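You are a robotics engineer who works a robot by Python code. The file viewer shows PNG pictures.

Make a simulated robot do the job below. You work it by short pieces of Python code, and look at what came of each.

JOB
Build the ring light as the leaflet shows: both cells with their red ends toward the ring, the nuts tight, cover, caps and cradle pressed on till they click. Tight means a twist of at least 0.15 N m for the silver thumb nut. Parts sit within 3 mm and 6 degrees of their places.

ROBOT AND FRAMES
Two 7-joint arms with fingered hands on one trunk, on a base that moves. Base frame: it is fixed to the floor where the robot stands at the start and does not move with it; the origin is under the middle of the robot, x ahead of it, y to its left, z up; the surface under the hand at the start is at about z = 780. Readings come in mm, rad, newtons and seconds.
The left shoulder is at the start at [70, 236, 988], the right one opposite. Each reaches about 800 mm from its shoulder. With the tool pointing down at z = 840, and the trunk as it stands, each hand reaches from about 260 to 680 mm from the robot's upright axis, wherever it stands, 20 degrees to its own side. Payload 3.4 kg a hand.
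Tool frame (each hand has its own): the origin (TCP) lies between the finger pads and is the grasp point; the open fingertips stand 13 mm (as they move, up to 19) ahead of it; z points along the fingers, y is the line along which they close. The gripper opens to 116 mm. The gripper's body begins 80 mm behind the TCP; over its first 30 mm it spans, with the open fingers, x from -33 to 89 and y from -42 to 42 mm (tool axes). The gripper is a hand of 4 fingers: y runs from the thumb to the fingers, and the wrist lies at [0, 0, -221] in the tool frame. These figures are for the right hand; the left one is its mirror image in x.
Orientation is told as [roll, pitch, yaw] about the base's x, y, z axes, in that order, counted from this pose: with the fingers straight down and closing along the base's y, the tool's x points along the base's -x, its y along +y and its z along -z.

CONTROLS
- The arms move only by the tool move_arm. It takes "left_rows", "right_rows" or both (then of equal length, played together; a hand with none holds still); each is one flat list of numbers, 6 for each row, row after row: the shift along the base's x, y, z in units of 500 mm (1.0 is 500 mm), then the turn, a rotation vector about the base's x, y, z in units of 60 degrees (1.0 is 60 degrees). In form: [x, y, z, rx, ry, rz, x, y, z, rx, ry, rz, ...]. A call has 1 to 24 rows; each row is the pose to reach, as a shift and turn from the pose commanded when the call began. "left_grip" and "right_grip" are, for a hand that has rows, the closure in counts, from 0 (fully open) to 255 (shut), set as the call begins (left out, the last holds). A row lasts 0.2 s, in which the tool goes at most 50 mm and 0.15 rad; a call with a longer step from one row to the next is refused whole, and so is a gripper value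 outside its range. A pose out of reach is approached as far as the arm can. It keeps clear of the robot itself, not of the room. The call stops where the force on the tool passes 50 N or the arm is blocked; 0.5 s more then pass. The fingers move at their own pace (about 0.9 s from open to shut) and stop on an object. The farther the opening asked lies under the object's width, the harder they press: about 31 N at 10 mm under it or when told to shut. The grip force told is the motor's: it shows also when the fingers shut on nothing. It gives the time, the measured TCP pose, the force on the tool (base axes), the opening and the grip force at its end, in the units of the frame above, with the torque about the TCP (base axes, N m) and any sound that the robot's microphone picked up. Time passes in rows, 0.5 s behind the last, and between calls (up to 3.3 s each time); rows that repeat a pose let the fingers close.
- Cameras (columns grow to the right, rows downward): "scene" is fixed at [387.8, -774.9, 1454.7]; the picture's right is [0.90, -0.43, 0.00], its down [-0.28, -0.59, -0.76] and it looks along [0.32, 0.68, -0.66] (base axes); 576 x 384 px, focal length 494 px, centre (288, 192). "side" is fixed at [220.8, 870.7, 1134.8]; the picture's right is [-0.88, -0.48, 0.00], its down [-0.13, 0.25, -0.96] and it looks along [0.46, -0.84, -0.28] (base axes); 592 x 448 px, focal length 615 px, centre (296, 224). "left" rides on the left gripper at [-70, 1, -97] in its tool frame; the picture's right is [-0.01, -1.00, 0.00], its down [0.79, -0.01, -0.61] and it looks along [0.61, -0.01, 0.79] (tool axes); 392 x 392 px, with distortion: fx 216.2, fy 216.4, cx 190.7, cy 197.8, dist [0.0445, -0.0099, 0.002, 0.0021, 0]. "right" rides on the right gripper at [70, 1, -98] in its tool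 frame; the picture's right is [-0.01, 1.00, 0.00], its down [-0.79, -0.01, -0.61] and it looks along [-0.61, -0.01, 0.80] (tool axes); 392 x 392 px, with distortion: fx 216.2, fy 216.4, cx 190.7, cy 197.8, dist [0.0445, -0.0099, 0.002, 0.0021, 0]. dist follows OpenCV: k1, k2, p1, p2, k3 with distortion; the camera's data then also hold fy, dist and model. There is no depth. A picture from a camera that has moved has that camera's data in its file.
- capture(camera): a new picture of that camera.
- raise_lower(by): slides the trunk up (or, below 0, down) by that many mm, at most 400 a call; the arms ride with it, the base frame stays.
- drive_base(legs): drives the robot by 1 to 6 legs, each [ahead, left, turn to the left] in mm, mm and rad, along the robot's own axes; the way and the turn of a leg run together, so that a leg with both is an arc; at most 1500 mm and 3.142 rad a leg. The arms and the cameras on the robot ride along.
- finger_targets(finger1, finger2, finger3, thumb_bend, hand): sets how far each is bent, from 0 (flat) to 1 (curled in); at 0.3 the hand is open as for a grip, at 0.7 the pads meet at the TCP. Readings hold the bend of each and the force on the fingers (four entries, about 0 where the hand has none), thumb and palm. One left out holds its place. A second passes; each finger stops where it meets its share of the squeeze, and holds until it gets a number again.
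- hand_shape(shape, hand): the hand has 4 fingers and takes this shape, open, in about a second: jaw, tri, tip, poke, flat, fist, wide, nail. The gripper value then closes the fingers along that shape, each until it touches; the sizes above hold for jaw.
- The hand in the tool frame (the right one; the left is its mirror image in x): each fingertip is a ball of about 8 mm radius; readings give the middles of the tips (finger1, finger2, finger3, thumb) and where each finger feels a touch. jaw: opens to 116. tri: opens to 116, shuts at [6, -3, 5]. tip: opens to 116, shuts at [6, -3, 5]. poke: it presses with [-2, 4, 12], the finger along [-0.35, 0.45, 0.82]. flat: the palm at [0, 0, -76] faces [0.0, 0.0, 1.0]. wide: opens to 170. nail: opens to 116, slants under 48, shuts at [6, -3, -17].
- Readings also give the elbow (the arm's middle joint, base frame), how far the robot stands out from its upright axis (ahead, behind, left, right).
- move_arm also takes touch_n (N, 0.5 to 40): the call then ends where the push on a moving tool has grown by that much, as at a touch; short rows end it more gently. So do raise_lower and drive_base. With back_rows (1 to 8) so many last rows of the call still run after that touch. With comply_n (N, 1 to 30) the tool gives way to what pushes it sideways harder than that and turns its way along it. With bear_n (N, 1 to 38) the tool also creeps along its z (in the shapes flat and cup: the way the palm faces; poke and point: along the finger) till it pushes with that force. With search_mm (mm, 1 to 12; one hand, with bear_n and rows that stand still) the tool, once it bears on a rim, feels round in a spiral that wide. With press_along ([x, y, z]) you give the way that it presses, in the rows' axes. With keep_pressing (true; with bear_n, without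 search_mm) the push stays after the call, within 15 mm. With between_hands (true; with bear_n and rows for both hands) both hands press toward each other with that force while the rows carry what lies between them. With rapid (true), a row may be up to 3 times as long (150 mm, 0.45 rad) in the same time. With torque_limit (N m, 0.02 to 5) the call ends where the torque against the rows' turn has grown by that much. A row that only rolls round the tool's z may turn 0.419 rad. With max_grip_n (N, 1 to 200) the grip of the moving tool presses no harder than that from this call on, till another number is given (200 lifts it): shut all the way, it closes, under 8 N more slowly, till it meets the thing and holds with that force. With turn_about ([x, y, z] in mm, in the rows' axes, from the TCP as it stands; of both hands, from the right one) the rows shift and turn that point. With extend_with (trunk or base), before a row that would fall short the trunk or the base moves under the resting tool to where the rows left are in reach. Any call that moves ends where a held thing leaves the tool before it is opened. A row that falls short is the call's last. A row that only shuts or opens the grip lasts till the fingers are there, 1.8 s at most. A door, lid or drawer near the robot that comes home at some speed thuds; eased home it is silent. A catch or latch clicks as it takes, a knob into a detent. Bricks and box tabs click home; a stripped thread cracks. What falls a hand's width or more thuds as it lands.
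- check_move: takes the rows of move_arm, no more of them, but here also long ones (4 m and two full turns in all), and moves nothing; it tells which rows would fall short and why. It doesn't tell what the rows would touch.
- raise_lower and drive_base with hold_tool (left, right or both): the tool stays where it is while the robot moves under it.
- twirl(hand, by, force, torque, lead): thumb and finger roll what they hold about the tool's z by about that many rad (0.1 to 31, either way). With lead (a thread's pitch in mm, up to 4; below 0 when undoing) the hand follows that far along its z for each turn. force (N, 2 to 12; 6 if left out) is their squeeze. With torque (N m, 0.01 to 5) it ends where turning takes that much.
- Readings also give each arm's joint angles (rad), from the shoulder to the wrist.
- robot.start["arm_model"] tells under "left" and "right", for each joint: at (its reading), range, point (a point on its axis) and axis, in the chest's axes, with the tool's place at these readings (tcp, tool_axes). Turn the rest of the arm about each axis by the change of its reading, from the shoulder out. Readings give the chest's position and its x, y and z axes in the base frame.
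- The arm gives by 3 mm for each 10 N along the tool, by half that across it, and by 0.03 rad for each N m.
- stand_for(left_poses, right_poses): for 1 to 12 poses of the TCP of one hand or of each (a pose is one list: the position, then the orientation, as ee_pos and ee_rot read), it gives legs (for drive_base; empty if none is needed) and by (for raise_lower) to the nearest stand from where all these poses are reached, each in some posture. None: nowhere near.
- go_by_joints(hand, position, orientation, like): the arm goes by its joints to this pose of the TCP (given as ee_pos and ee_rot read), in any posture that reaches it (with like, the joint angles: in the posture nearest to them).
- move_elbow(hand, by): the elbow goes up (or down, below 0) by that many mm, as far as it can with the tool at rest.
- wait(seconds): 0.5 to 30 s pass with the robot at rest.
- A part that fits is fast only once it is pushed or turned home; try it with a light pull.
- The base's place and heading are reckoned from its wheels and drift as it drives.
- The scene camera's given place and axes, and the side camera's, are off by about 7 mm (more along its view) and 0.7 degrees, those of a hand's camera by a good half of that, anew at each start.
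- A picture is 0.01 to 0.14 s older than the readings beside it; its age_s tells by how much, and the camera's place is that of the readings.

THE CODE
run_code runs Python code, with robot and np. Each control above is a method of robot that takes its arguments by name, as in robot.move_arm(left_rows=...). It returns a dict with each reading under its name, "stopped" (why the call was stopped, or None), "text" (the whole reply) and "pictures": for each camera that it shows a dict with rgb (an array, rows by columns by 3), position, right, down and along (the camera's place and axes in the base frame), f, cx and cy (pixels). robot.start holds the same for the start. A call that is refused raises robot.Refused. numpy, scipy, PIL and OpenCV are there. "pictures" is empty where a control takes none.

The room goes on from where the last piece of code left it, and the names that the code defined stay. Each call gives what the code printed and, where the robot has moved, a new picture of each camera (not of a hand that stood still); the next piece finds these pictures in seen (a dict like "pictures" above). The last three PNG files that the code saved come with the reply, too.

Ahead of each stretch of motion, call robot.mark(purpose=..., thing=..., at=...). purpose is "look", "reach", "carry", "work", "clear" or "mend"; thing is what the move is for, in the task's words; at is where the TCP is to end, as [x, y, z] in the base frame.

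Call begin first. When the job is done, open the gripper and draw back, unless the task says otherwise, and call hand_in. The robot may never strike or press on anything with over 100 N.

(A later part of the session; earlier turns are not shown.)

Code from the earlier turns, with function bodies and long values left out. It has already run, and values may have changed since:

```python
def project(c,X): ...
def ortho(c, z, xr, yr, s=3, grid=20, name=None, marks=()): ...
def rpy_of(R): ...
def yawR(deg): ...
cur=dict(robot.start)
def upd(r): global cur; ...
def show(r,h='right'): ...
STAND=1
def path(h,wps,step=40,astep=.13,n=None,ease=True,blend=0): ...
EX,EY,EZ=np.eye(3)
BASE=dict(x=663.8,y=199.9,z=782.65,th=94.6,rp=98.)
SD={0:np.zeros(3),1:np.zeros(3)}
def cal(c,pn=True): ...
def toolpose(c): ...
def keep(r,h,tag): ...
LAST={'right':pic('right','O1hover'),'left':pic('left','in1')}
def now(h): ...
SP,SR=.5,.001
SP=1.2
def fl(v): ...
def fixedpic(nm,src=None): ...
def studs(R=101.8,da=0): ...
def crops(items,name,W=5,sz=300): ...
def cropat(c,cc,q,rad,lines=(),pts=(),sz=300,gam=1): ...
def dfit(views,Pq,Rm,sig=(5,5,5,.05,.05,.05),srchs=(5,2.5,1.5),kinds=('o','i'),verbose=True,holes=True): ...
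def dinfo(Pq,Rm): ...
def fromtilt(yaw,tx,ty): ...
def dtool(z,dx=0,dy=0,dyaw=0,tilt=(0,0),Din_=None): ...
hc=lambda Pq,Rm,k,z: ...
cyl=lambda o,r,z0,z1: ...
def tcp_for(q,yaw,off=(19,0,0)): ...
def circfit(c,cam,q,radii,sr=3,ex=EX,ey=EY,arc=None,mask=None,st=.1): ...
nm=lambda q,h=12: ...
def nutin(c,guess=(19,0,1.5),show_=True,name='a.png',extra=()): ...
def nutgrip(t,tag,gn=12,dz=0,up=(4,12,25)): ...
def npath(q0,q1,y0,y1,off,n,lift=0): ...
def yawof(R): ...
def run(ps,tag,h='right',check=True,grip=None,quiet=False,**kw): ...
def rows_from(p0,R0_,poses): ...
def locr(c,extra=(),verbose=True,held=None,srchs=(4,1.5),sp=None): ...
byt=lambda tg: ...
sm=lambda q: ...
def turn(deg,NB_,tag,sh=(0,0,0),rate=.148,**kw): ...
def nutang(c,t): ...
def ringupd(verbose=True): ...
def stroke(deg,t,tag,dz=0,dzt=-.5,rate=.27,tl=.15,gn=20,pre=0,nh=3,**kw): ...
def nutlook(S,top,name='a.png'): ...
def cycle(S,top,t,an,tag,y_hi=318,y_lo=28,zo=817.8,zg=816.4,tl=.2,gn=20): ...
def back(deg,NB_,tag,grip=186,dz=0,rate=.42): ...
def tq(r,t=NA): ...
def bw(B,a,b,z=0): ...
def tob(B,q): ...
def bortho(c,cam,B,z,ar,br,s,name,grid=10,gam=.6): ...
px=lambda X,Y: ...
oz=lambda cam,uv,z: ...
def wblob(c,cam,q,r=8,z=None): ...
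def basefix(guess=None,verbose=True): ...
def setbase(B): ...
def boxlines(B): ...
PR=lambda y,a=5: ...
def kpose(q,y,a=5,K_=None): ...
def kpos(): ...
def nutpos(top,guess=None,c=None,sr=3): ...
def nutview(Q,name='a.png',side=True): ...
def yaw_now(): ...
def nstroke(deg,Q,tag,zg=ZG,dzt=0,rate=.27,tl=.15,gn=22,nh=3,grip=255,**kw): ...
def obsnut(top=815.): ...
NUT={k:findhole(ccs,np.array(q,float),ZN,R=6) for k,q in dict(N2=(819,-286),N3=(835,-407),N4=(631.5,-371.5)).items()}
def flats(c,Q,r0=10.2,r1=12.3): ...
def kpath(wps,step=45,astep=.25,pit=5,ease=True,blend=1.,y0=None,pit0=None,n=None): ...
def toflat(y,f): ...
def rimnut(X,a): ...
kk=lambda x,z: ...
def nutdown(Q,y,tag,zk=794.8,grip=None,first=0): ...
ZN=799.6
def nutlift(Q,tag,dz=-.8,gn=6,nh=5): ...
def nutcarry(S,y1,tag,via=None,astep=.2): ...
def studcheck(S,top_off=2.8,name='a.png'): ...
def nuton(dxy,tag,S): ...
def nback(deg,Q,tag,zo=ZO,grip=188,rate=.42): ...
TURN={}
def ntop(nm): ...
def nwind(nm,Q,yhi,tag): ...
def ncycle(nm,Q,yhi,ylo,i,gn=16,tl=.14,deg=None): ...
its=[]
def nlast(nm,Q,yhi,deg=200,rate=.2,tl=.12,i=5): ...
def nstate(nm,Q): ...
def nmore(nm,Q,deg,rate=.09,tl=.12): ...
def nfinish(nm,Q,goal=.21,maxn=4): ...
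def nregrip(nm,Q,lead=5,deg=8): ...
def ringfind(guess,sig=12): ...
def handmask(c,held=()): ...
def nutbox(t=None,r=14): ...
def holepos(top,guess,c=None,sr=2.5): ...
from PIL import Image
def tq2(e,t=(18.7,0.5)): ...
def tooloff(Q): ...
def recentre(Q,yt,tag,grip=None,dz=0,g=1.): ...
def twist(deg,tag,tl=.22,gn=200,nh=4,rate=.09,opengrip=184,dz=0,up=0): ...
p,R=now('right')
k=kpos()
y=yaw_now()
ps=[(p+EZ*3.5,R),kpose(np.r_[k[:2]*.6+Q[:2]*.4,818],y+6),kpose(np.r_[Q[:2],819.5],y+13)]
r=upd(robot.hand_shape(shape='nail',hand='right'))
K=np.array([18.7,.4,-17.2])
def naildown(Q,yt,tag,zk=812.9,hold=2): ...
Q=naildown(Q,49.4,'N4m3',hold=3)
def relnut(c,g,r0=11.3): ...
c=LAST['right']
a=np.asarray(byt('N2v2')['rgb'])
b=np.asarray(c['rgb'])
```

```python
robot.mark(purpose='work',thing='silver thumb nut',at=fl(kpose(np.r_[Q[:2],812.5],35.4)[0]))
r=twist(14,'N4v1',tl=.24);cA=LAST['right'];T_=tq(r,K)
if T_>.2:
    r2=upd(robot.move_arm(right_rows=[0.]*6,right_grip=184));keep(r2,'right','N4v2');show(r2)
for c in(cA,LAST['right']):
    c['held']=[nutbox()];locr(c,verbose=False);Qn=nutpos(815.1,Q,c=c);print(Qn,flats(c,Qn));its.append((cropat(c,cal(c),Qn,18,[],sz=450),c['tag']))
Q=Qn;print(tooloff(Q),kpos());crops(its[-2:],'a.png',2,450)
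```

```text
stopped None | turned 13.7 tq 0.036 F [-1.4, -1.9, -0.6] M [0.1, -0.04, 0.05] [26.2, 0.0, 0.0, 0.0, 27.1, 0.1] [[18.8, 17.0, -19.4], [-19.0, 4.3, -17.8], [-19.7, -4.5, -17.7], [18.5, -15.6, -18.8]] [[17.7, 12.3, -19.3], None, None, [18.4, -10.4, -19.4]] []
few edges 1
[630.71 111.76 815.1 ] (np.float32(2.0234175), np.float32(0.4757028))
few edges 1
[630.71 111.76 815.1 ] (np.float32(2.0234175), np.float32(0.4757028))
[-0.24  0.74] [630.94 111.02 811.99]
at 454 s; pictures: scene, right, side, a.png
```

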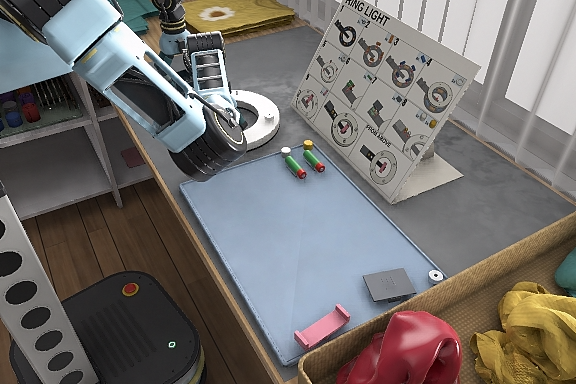

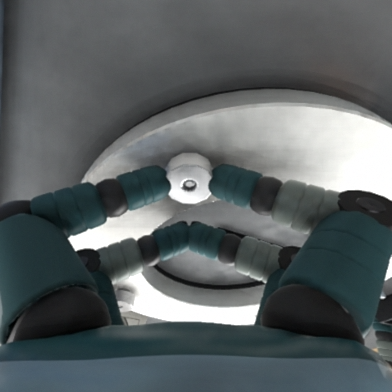

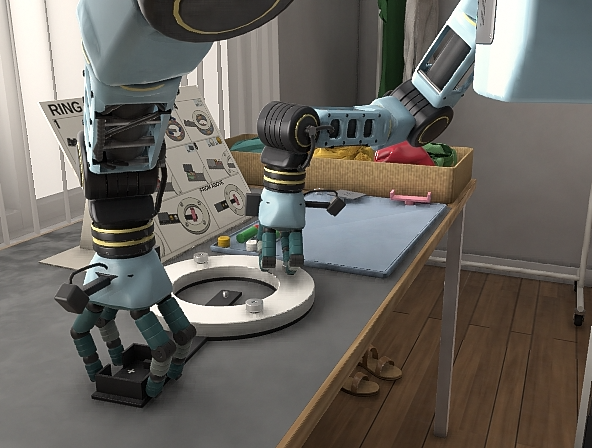

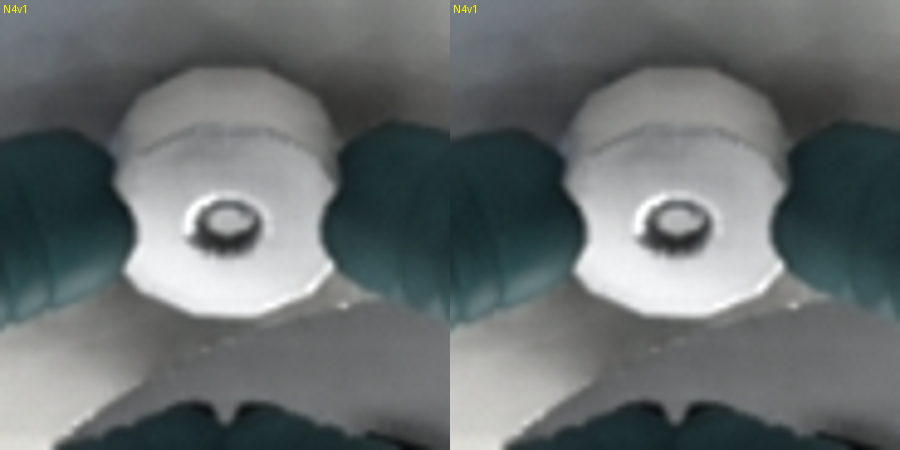

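```python
TURN['N4']=1280
def turnon(nm,Q,deg,tag,rate=.11,tl=.13,grip=None,gn=200,nh=0,shift=None):
    y1=yaw_now();p,R=now('right');tot=-np.radians(deg);n=int(np.ceil(abs(tot)/rate));sh=np.zeros(3) if shift is None else np.array(shift,float)
    rows=(list(sh/500)+[0,0,0])*nh
    for u in np.arange(1,n+1)/n: rows+=list(sh/500)+[0,0,tot*u/np.radians(60)]
    kw=dict(right_grip=255,max_grip_n=gn) if grip else {}
    if rate>.15:kw['rapid']=True
    r=upd(robot.move_arm(right_rows=[float(x) for x in rows],turn_about=[float(x) for x in R@K],torque_limit=tl,**kw));c=keep(r,'right',tag);TURN[nm]+=(y1-yaw_now()+10)%360-10
    print('stopped',r['stopped'],'| total %.0f yaw %.1f'%(TURN[nm],yaw_now()),'tq %.3f'%tq(r,K),'F',r['right_contact_force'],'M',r['right_moment'],r['right_finger forces'],r['right_fingertips'],[v for k_,v in r.items() if 'sound' in k_ or 'hear' in k_ or 'allow' in k_])
    c['held']=[nutbox()];locr(c,verbose=False);Qn=nutpos(ntop(nm),Q);print('  off',tooloff(Qn),'flat',flats(c,Qn),'Kz %.1f'%kpos()[2],'px',project(cal(c),Qn));its.append((cropat(c,cal(c),Qn,18,[],sz=450),tag));crops(its[-3:],'a.png',3,450);return r,Qn
robot.mark(purpose='work',thing='silver thumb nut',at=fl(kpose(np.r_[Q[:2],812.5],-10)[0]))
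r,Q=turnon('N4',Q,46,'N4v3')
```

```text
stopped stopped in row 8 (right hand): the torque grew by the amount asked; the commanded pose is now the measured one | total 1326 yaw -9.9 tq 0.199 F [-0.1, 0.5, 0.2] M [0.05, -0.03, 0.19] [29.5, 0.0, 0.0, 0.0, 28.4, 0.0] [[18.8, 17.0, -19.4], [-19.0, 4.3, -17.8], [-19.7, -4.5, -17.7], [18.5, -15.6, -18.8]] [[0.175, -6.283]]
  off [0.15 0.74] flat (np.float32(-8.132974), np.float32(0.5004664)) Kz 811.5 px [189.4  185.52]
at 457 s; pictures: scene, right, side, a.png
```

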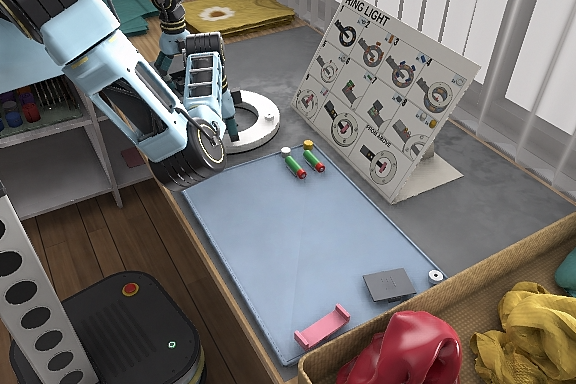

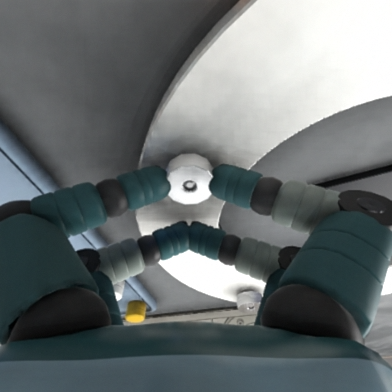

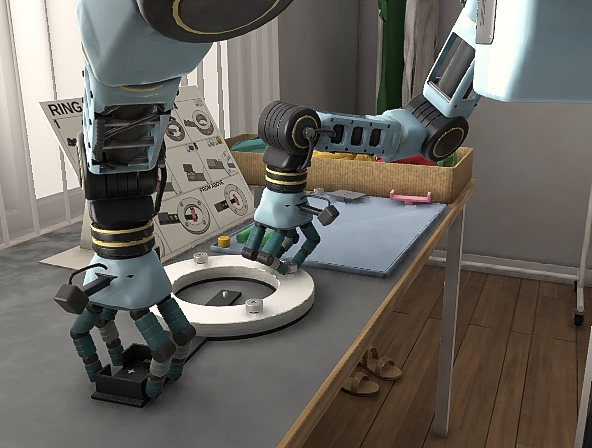

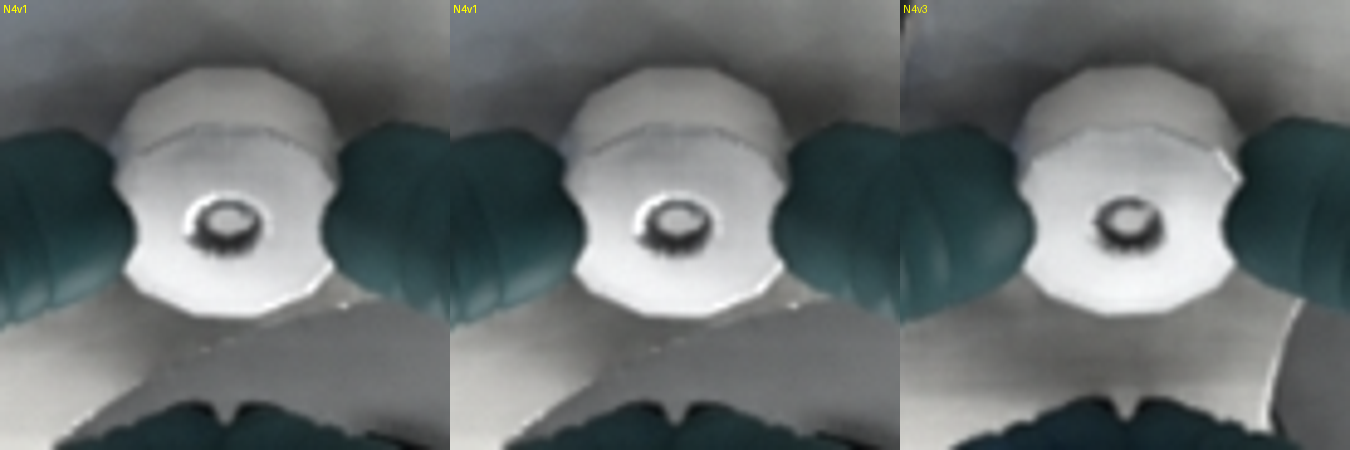

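```python
r,Q=turnon('N4',Q,3.5,'N4v4',rate=.04,tl=.12)
```

```text
stopped None | total 1329 yaw -13.1 tq 0.220 F [-1.1, 1.4, -1.3] M [0.0, -0.08, 0.2] [30.1, 0.0, 0.1, 0.0, 28.1, 0.1] [[18.8, 17.0, -19.4], [-19.0, 4.3, -17.8], [-19.7, -4.5, -17.7], [18.5, -15.6, -18.8]] [[0.175, -6.283]]
  off [-0.22  0.79] flat (np.float32(-9.648045), np.float32(0.47286287)) Kz 811.8 px [189.52 185.66]
at 458 s; pictures: scene, right, side, a.png
```

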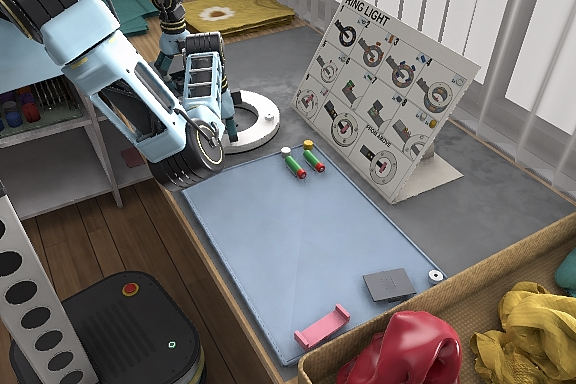

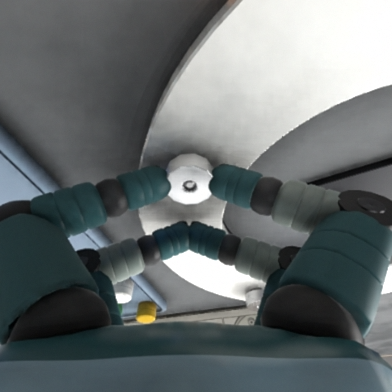

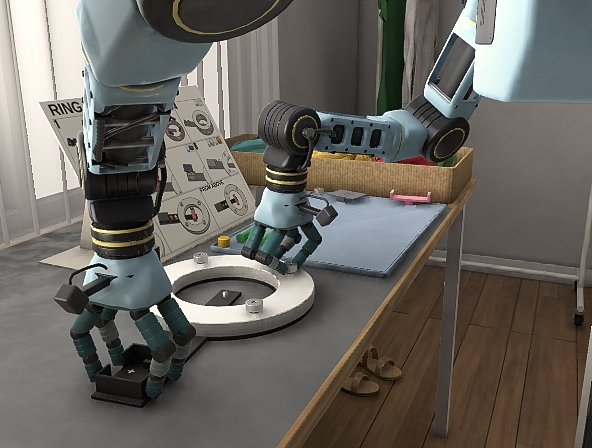

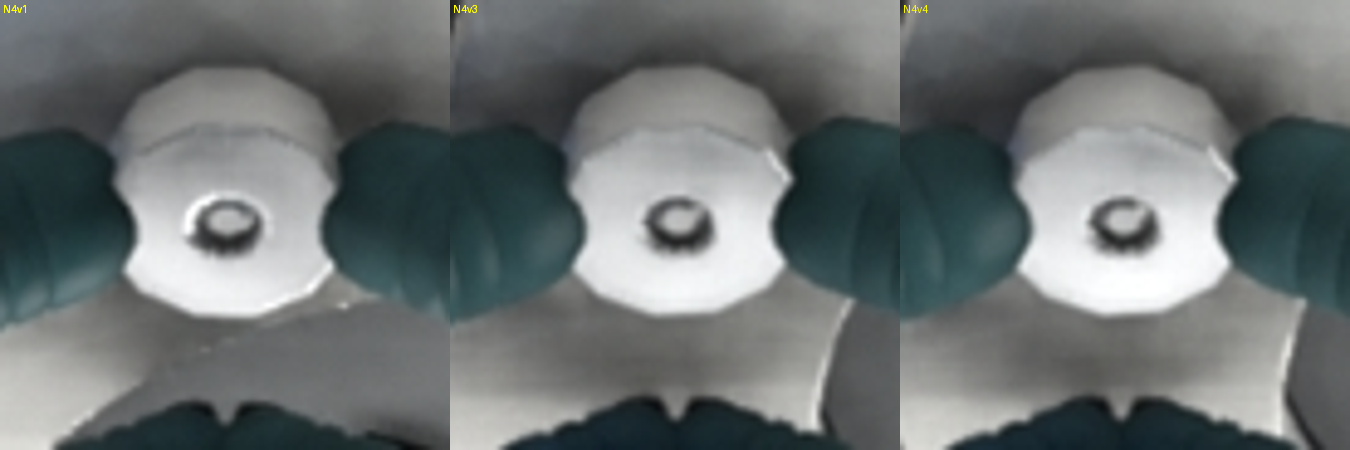

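```python
print(SD,STAND,SP,SR)
cs=fixedpic('scene');cam=cal(cs)
for nm_,uv_,z_ in[('cloth',(205,25),790),('cloth2',(235,35),790),('cloth3',(290,18),790),('edge1',(100,72),779),('edge2',(280,380),779),('mat corner',(100,72),779),('mat corner2',(300,25),779),('base front',(203,330),200),('button',(130,290),230),('shelf leg',(118,205),0)]:print(nm_,oz(cam,np.array(uv_,float),z_))
print(robot.start['left_ee_pos'],robot.start['left_ee_rot'],robot.start['stands out'],cur['stands out'],cur['chest position'])
def P6(p,R):return fl(p)+[float(x) for x in rpy_of(R)]
KN=np.array([18.7,.4,-17.2])
poses=[P6(*kpose([833,-408,797],135,K_=KN))]+[P6(*kpose([745.8,278.6,812],y,K_=KN)) for y in(0,90,180,270)]+[P6(np.array([646,423,800.]),yawR(100)),P6(np.array([646,423,800.]),yawR(10)),P6(np.array([755,-390,800.]),yawR(80)),P6(np.array([615,-416,800.]),yawR(10)),P6(np.array([798,-43,800.]),yawR(90))]
print(robot.stand_for(right_poses=poses)['text'])
```

```text
{0: array([-0.15, -3.46, -0.  ]), 1: array([0., 0., 0.])} 1 1.2 0.001
cloth [817.23 753.27 790.  ]
cloth2 [877.81 639.15 790.  ]
cloth3 [1092.11  686.02  790.  ]
edge1 [454.26 595.45 779.  ]
edge2 [ 526.61 -454.43  779.  ]
mat corner [454.26 595.45 779.  ]
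mat corner2 [1108.52  643.69  779.  ]
base front [512.95  59.4  200.  ]
button [353.71 268.3  230.  ]
shelf leg [398.21 941.05   0.  ]
[521.2, 155.1, 1006.2] [0.001, 0.001, -0.001] [616.0, 263.0, 399.0, 350.0] [529.0, 263.0, 478.0, 399.0] [255.1, 108.7, 1230.8]
legs: [[150.0, 0.0, 0.0], [0.0, 0.0, 0.262]]
by: -100.0
at 458 s; pictures: scene, side
```

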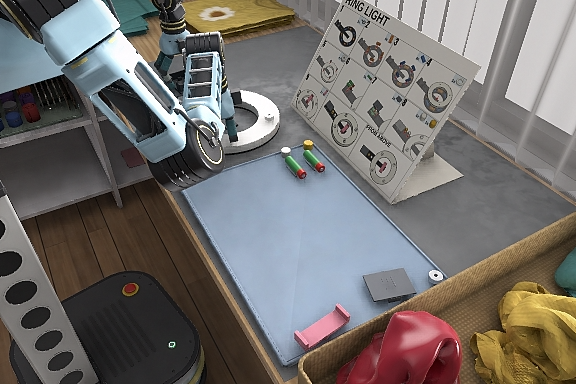

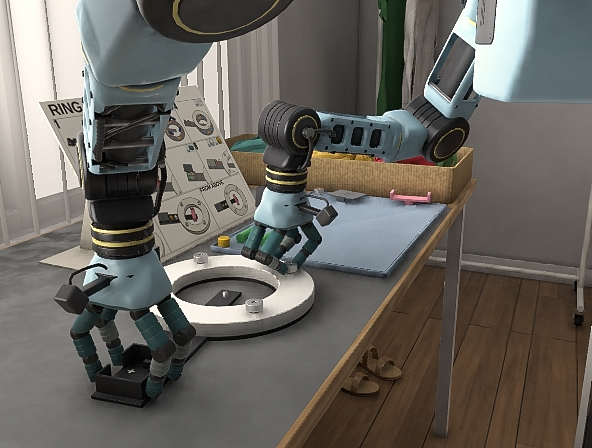

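```python
cd=fixedpic('side');cam=cal(cd)
for nm_,uv_,z_ in[('sandal1',(345,392),10),('sandal2',(400,372),10),('sandal3',(375,352),10),('sandal4',(382,390),10),('leg',(443,436),0),('edge',(290,448),779),('edge',(475,182),779)]:print(nm_,oz(cam,np.array(uv_,float),z_))
cam=cal(cs)
for uv_ in[(65,302),(130,272),(165,275),(185,300),(203,335),(200,375)]:print(uv_,oz(cam,np.array(uv_,float),230))
def shoulder(x,y,h,side=-1):
    return np.array([x+70*np.cos(h)-side*236*np.sin(h),y+70*np.sin(h)+side*236*np.cos(h)])
for st_ in[(310,150,.256),(325,155,.256),(335,160,.256),(320,140,.32)]:
    s_=shoulder(*st_);print(st_,s_,[int(np.hypot(*(np.array(q)-s_))) for q in[(833,-408),(746,279),(646,423),(755,-390),(615,-416),(752,-43),(688,194)]])
```

```text
sandal1 [ 920.75 -809.69   10.  ]
sandal2 [  800.03 -1018.26    10.  ]
sandal3 [  930.26 -1114.85    10.  ]
sandal4 [ 815.78 -878.21   10.  ]
leg [ 572.14 -738.69    0.  ]
edge [448.31 445.76 779.  ]
edge [ 538.89 -736.33  779.  ]
(65, 302) [170.04 307.16 230.  ]
(130, 272) [368.71 338.5  230.  ]
(165, 275) [464.84 279.39 230.  ]
(185, 300) [493.77 160.73 230.  ]
(203, 335) [504.79  23.89 230.  ]
(200, 375) [460.13 -86.96 230.  ]
(310, 150, 0.256) [437.48 -60.58] [526, 458, 526, 457, 397, 315, 357]
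(325, 155, 0.256) [452.48 -55.58] [518, 445, 516, 450, 395, 299, 343]
(335, 160, 0.256) [462.48 -50.58] [514, 434, 507, 448, 395, 289, 332]
(320, 140, 0.32) [460.68 -62.  ] [508, 444, 519, 440, 386, 291, 342]
at 458 s; pictures: none, as the robot has not moved
```

```python
pR,RR=now('right');pL,RL=now('left');k=kpos();y0=yaw_now();y0=(y0+180)%360-180
wps=[(k+EZ*35,y0+3),(np.r_[k[0]+15,k[1]-90,905],y0+35),(np.array([700,-330,985.]),115),(np.array([715,-385,990.]),125)]
ps=[(pR,RR)]+kpath(wps,step=44,astep=.16,blend=.7,y0=y0)
n=len(ps);psl=[(pL,RL)]+path('left',[(pL+EZ*55,None),(np.array([620,500,940.]),85),(np.array([560,635,1010.]),70)],n=n-1,blend=.8)
a=dict(right_rows=rows_from(pR,RR,ps),left_rows=rows_from(pL,RL,psl));print(n,robot.check_move(**a)['text'][:200])
robot.mark(purpose='reach',thing='silver thumb nut',at=fl(kpose([833,-408,797],135)[0]))
r=upd(robot.move_arm(**a,right_grip=184,left_grip=112,rapid=True));keep(r,'right','up3');keep(r,'left','rest');show(r);show(r,'left');print(r['left_elbow'],r['right_elbow'])
```

```text
18 every row is in reach
left fingertips at the last pose, as now bent (base frame): [[532.0, 665.0, 1006.0], [519.0, 629.0, 1006.0], [587.0, 605.0, 1007.0], [600.0, 639.0, 1007.0]]
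right fingertips at t
t 463.6 stopped None | pos [702.6, -367.5, 975.8] rot [  0.52  -5.04 124.27] F [0.0, 0.0, -0.2] M [-0.01, 0.04, 0.04] gap 32.5 grip 0.1
t 463.6 stopped None | pos [559.5, 633.5, 1011.6] rot [-0.11 -0.17 70.02] F [-0.1, -0.4, 0.2] M [-0.02, 0.02, 0.04] gap 64.2 grip 0.2
[252.1, 627.5, 1241.3] [433.8, -359.7, 1318.2]
at 464 s; pictures: scene, right, left, side
```

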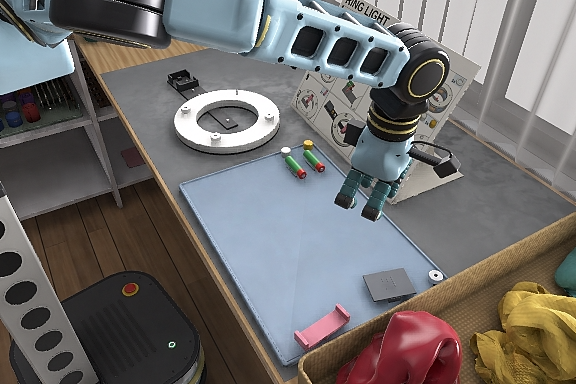

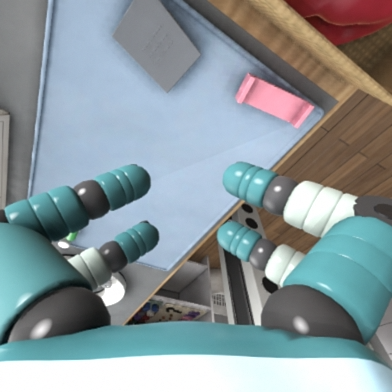

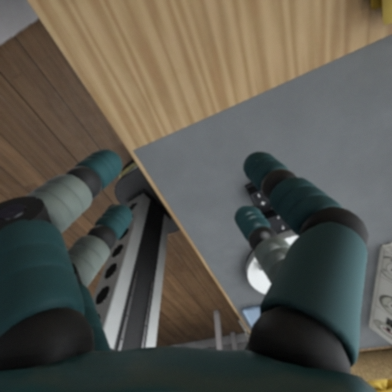

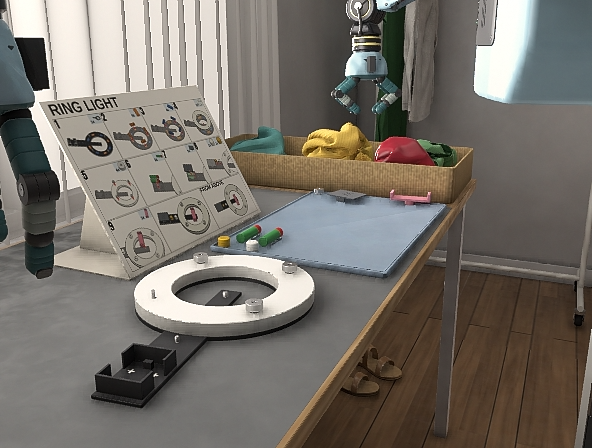

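```python
B=basefix();setbase(B);B=basefix();setbase(B);print(BASE);SS=studs(102.2)
cd=fixedpic('side');cam=cal(cd);CD_free=cd;CS_free=fixedpic('scene')
crops([(cropat(cd,cam,np.r_[s_[:2],808],18,sm(s_),sz=400),str(i)) for i,s_ in enumerate(SS)],'b.png',4,400)
robot.mark(purpose='reach',thing='silver thumb nut',at=fl(kpose([833,-408,797],135)[0]))
r=upd(robot.drive_base(legs=[[90.,31.,0.]]));print(r['stopped'],r['robot x, y, heading'])
r=upd(robot.raise_lower(by=-90));print(r['stopped'],r['chest position'])
STAND=2;SD[2]=np.zeros(3);c=keep(r,'right','st2');keep(r,'left','st2');show(r);show(r,'left')
```

```text
base 687.71 194.62 th 100.37 [-0.06 -0.12]
base 687.70 194.63 th 100.38 [ 0.03 -0.03]
{'x': np.float64(687.6967446698643), 'y': np.float64(194.6324372704327), 'z': 784.890358229355, 'th': 100.37500704880986, 'rp': 98.05464308496677, 'pa': 13.07756363288085, 'pb': 8.14968034582283, 'ro': 125.02694272166622, 'ri': 74.92711886688421}
None [330.7, 157.4, 0.256]
None [332.7, 159.6, 1138.1]
t 467.3 stopped None | pos [780.6, -316.0, 888.2] rot [  0.4  -5.1 124.1] F [-0.4, 0.4, -0.5] M [-0.03, 0.0, -0.04] gap 32.5 grip 0.0
t 467.3 stopped None | pos [638.5, 686.6, 920.9] rot [-0.23 -0.17 70.02] F [-0.4, -0.6, 0.4] M [-0.03, 0.0, 0.02] gap 64.2 grip 0.0
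at 467 s; pictures: scene, right, left, side, b.png
```

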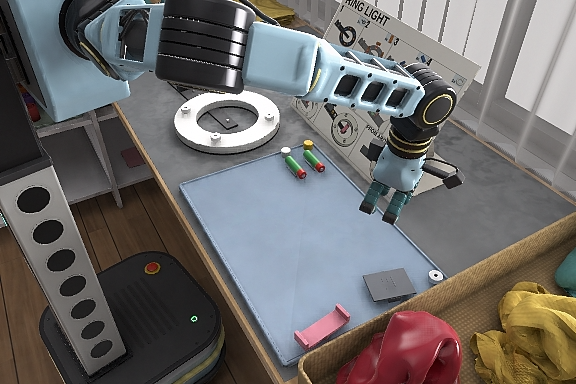

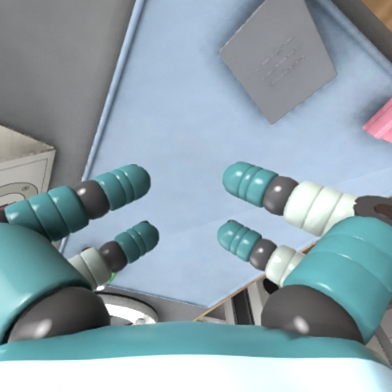

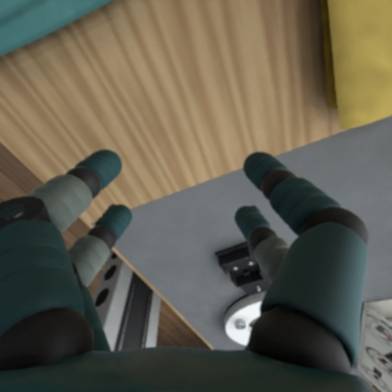

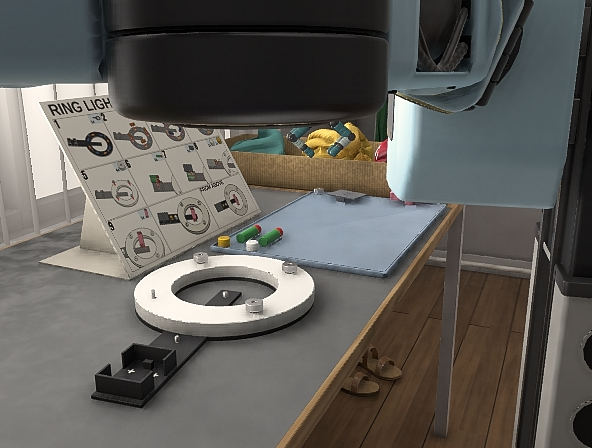

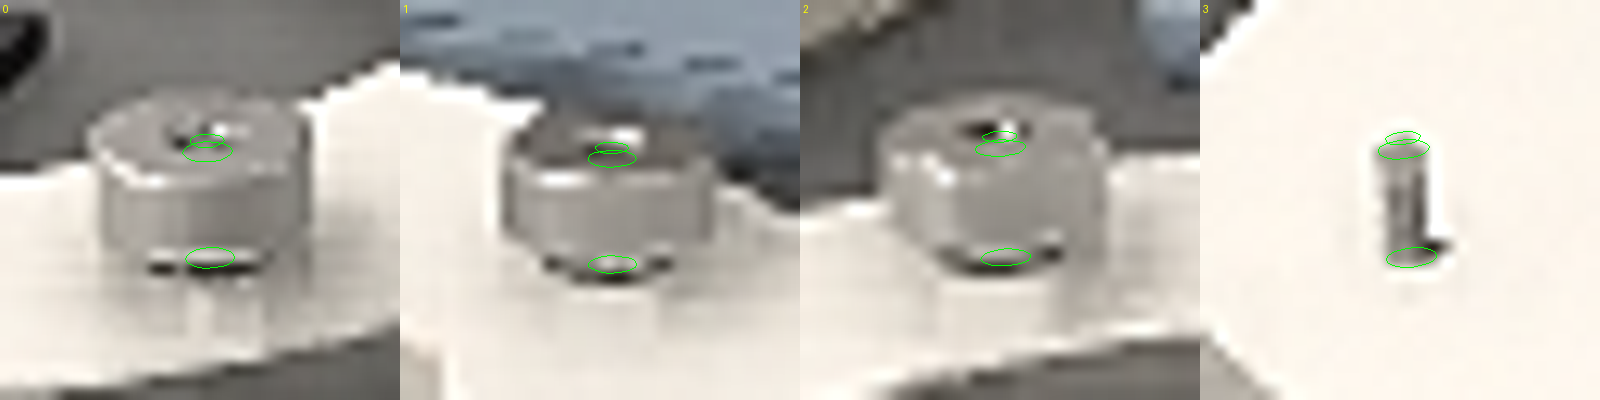

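```python
r=upd(robot.hand_shape(shape='tip',hand='right'));K=np.array([18.9,.7,4.2]);keep(r,'right','N3s')
N3=NUT['N3'];ps=kpath([(np.r_[N3[:2]+[-8,12],862],132),(np.r_[N3[:2],848],135)],step=25,astep=.1,blend=.6);print(len(ps))
r=run(ps,'N3a',grip=188);c=LAST['right'];cc=cal(c)
Q=nutpos(ZN,N3,sr=6);print(Q,flats(c,Q),kpos());nutview(Q,side=False)
ortho(c,789,(770,900),(-490,-360),s=7,grid=10,name='b.png',marks=[Q]);None
```

```text
5
t 470.1 stopped None | pos [819.5, -394.4, 855.8] rot [  0.06  -5.1  134.99] F [0.4, 0.4, 0.0] M [0.0, -0.01, 0.01] gap 30.3 grip 0.1
{"right joints allow a turn about the tool's z of": [4.014, -1.92]}
[ 832.62 -409.8   799.6 ] (np.float32(-7.2760887), np.float32(0.31002393)) [ 834.22 -409.15  846.68]
at 470 s; pictures: scene, right, side, a.png, b.png
```

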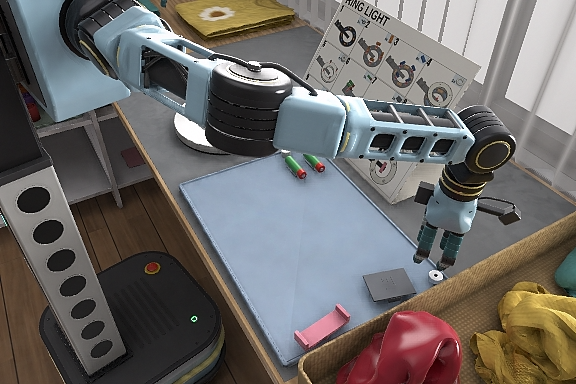

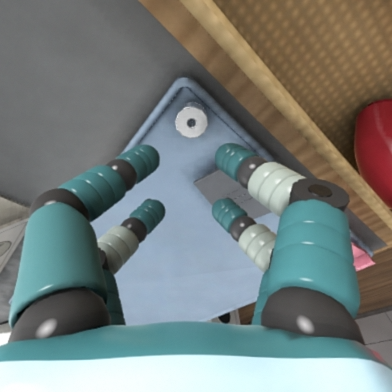

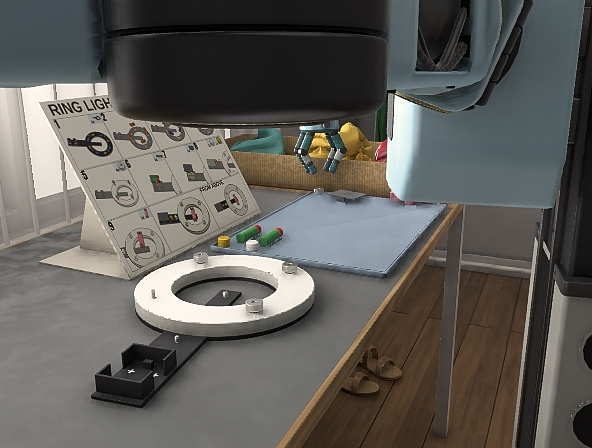

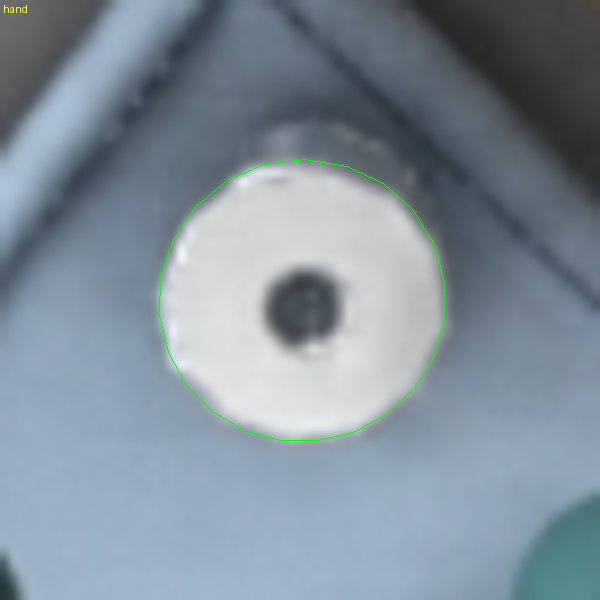

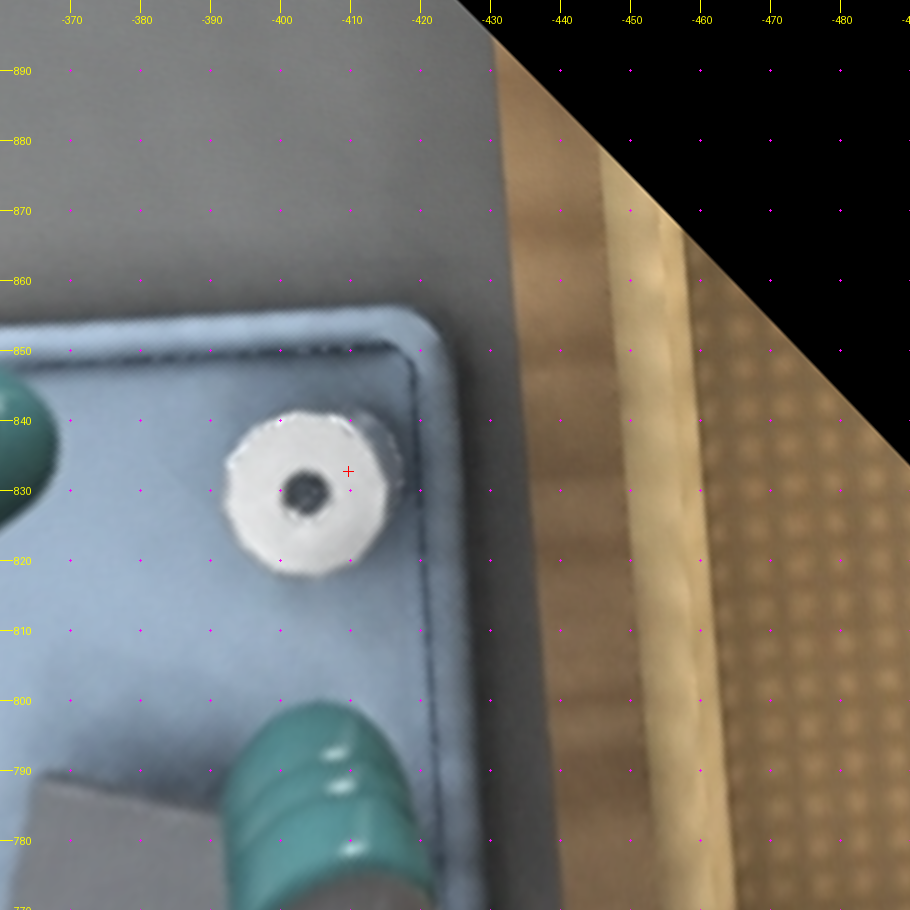

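```python
cA=LAST['right'];cB=byt('st2');cC=byt('up3')
ims=[]
for c_,z_ in((cA,787.3),(cB,787.3),(cA,799.5),(cB,799.5)):
    ortho(cal(c_),z_,(750,870),(-450,-330),s=6,grid=10,name='t.png',marks=[Q]);ims.append(Image.open('t.png').copy())
I=Image.new('RGB',(1440,1440))
for i,im in enumerate(ims):I.paste(im,((i%2)*720,(i//2)*720))
I.save('a.png')
cd=CD_free;a=np.asarray(cd['rgb'])
I=Image.new('RGB',(1500,900))
I.paste(Image.fromarray(a[250:290,355:405]).resize((750,600),Image.BICUBIC),(0,0));I.paste(Image.fromarray(a[175:215,295:345]).resize((750,600),Image.BICUBIC),(750,0))
I.paste(Image.fromarray(np.asarray(cA['rgb'])[70:100,115:265]).resize((1500,300),Image.BICUBIC),(0,600));I.save('b.png')
```

```text
at 470 s; pictures: t.png, a.png, b.png
```

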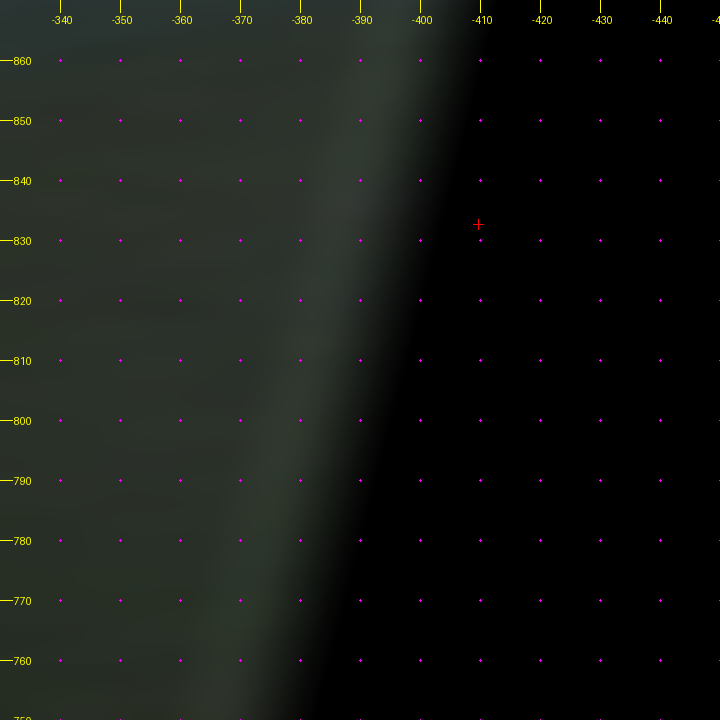

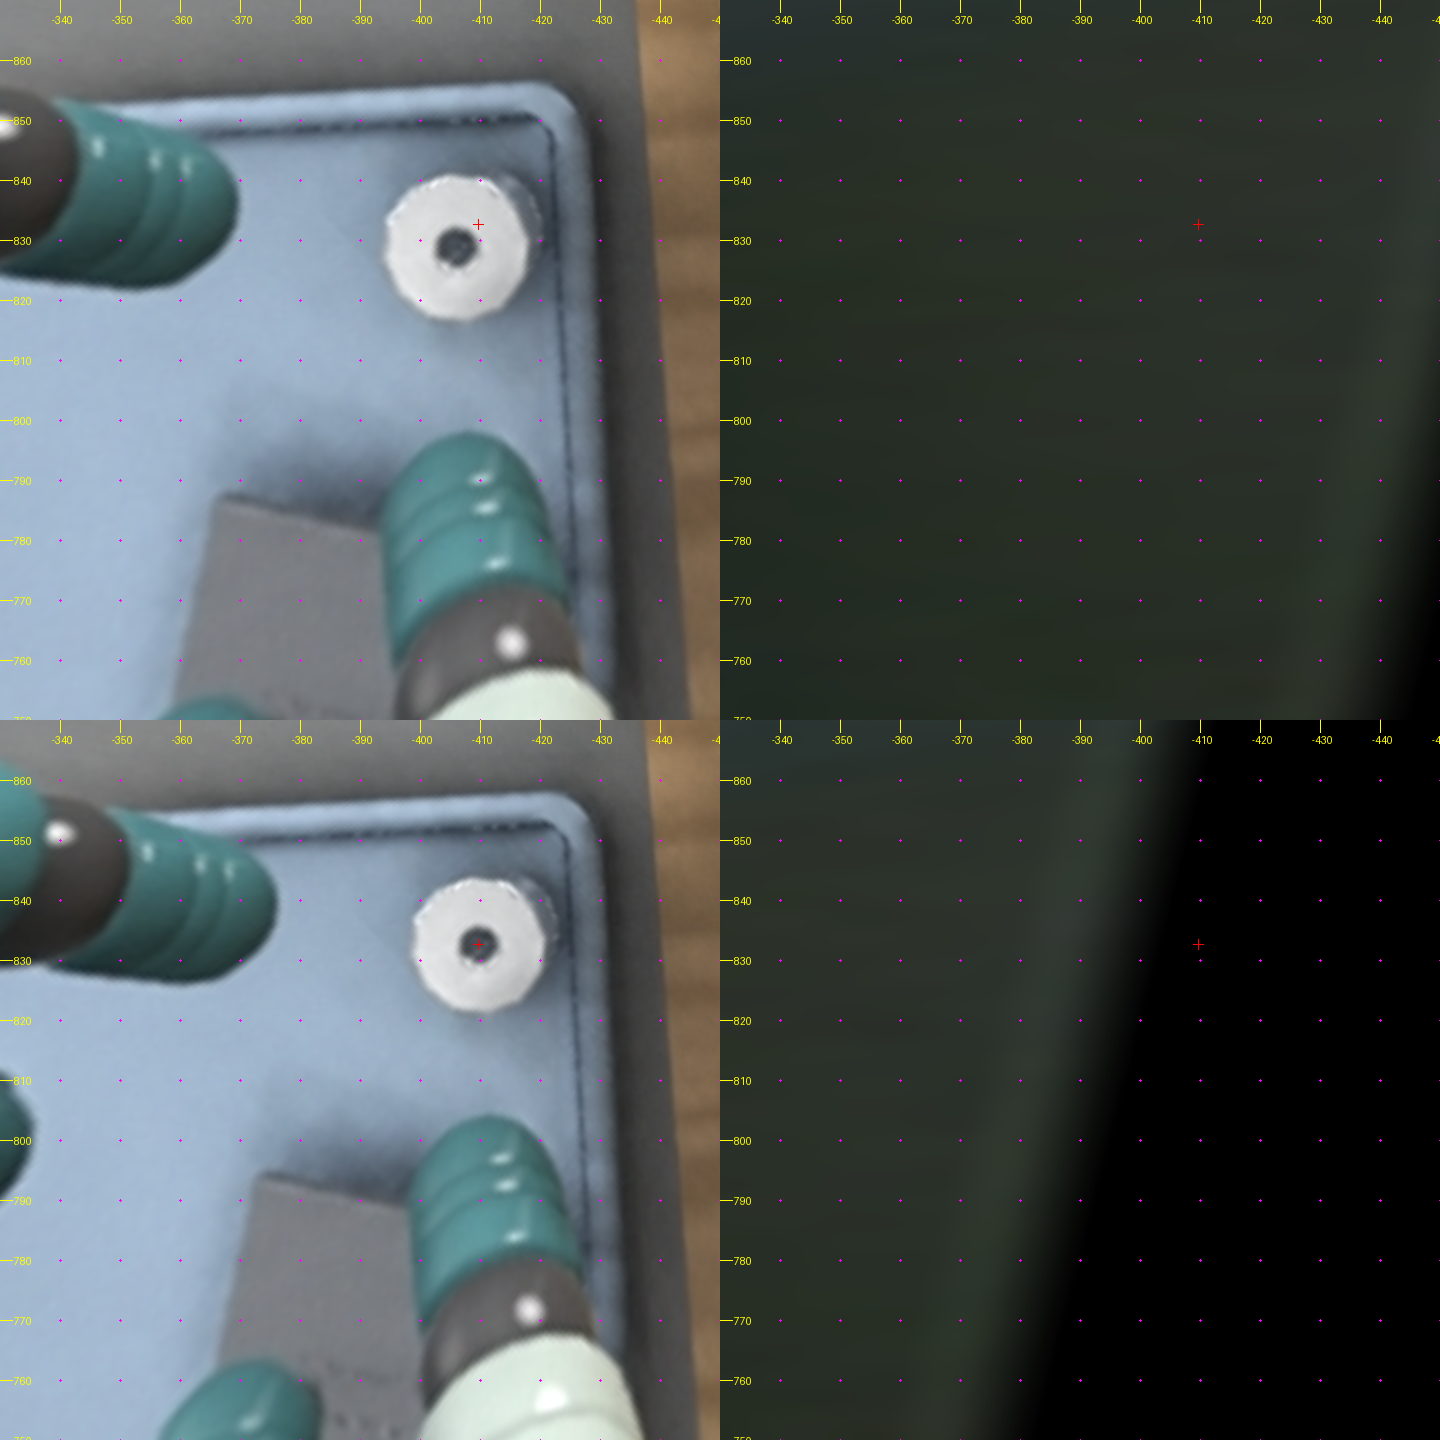

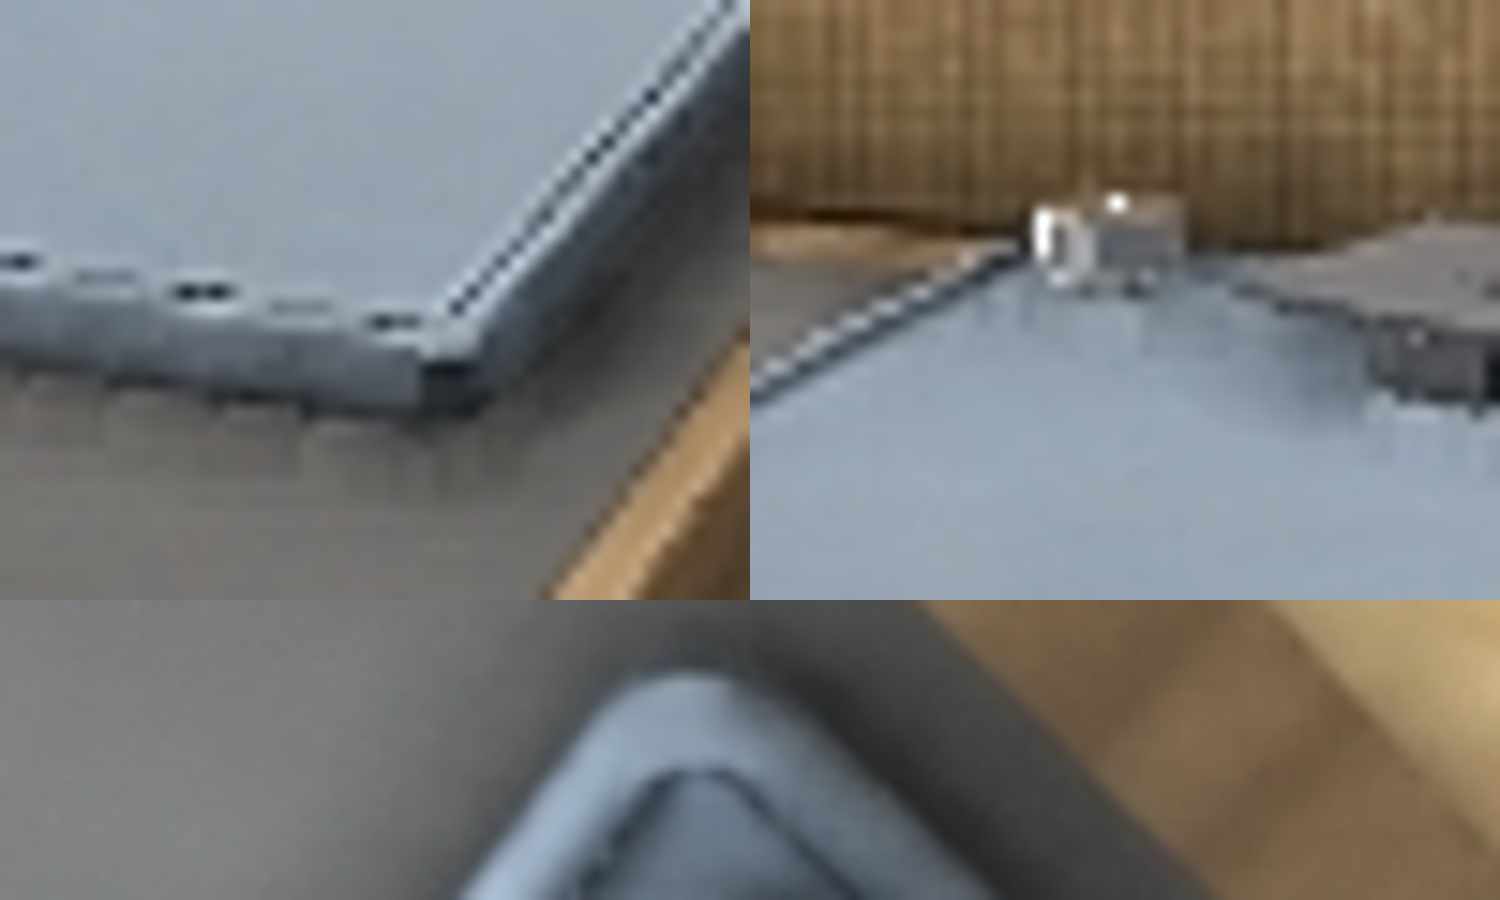

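```python
ps=kpath([(np.r_[Q[:2],840],108),(np.r_[Q[:2],813],82.7)],step=9,astep=.14,blend=.6);print(len(ps))
r=run(ps,'N3b',grip=192);c=LAST['right'];cc=cal(c)
Q=nutpos(ZN,Q);print(Q,flats(c,Q),kpos(),tooloff(Q));nutview(Q,side=False)
```

```text
8
t 472.3 stopped None | pos [834.4, -389.1, 820.9] rot [ 0.   -5.04 82.51] F [-0.5, -0.6, 0.5] M [-0.02, 0.02, 0.0] gap 28.1 grip 0.1
{"right joints allow a turn about the tool's z of": [3.142, -2.793]}
[ 831.37 -409.67  799.6 ] (np.float32(-8.243303), np.float32(0.35628733)) [ 831.71 -409.26  814.09] [0.45 0.28]
at 472 s; pictures: scene, right, side, a.png
```

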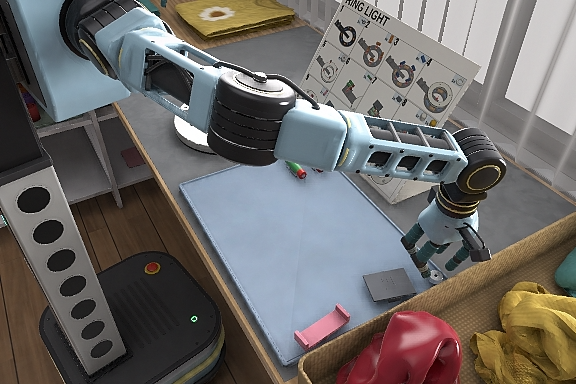

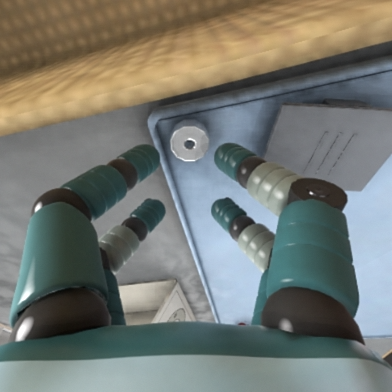

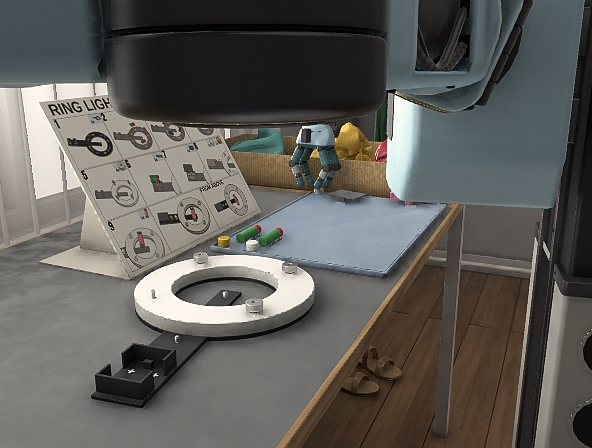

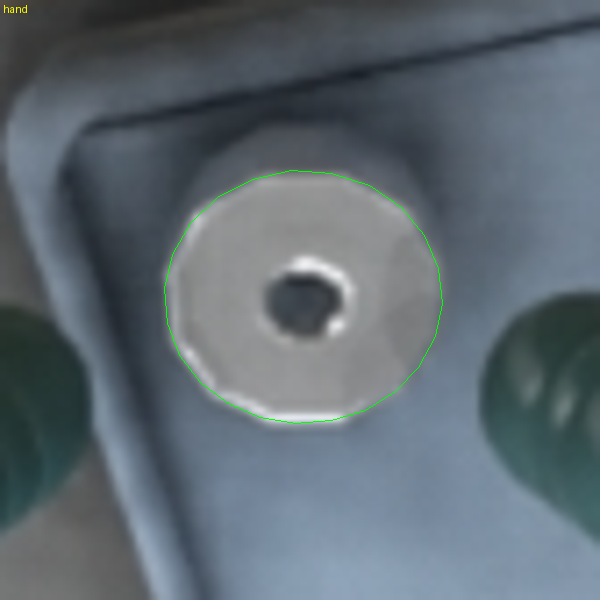

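```python
Q=nutdown(Q,82.,'N3d');print(cur['right_finger forces'],cur['right_fingertips'])
```

```text
t 474.4 stopped stopped in row 7 (right hand): the force on the tool changed by as much as was asked; the commanded pose now lies on the row's line, as far along as the tool got | pos [833.6, -390.8, 805.9] rot [-0.06 -5.04 81.99] F [-0.7, 0.2, 0.8] M [0.01, 0.01, 0.0] gap 28.2 grip 0.1
{'right_touch': [None, None, None, [19.3, -23.7, 13.1]], "right joints allow a turn about the tool's z of": [3.142, -2.793], 'stopped in row 7 (right hand)': "the force on the tool changed by as much as was asked; the commanded pose now lies on the row's line, as far along as the tool got"}
[ 831.87 -408.8   799.6 ] [ 831.59 -409.    798.55] off [-0.23 -0.25] (np.float32(-8.41441), np.float32(0.42588803)) 22.123100077734662
[0.0, 0.1, 0.0, 0.0, 1.0, 0.1] [[18.7, 21.7, 4.7], [-18.2, 22.8, 4.9], [-18.6, -23.0, 4.7], [18.0, -21.8, 5.2]]
at 474 s; pictures: scene, right, side, a.png
```

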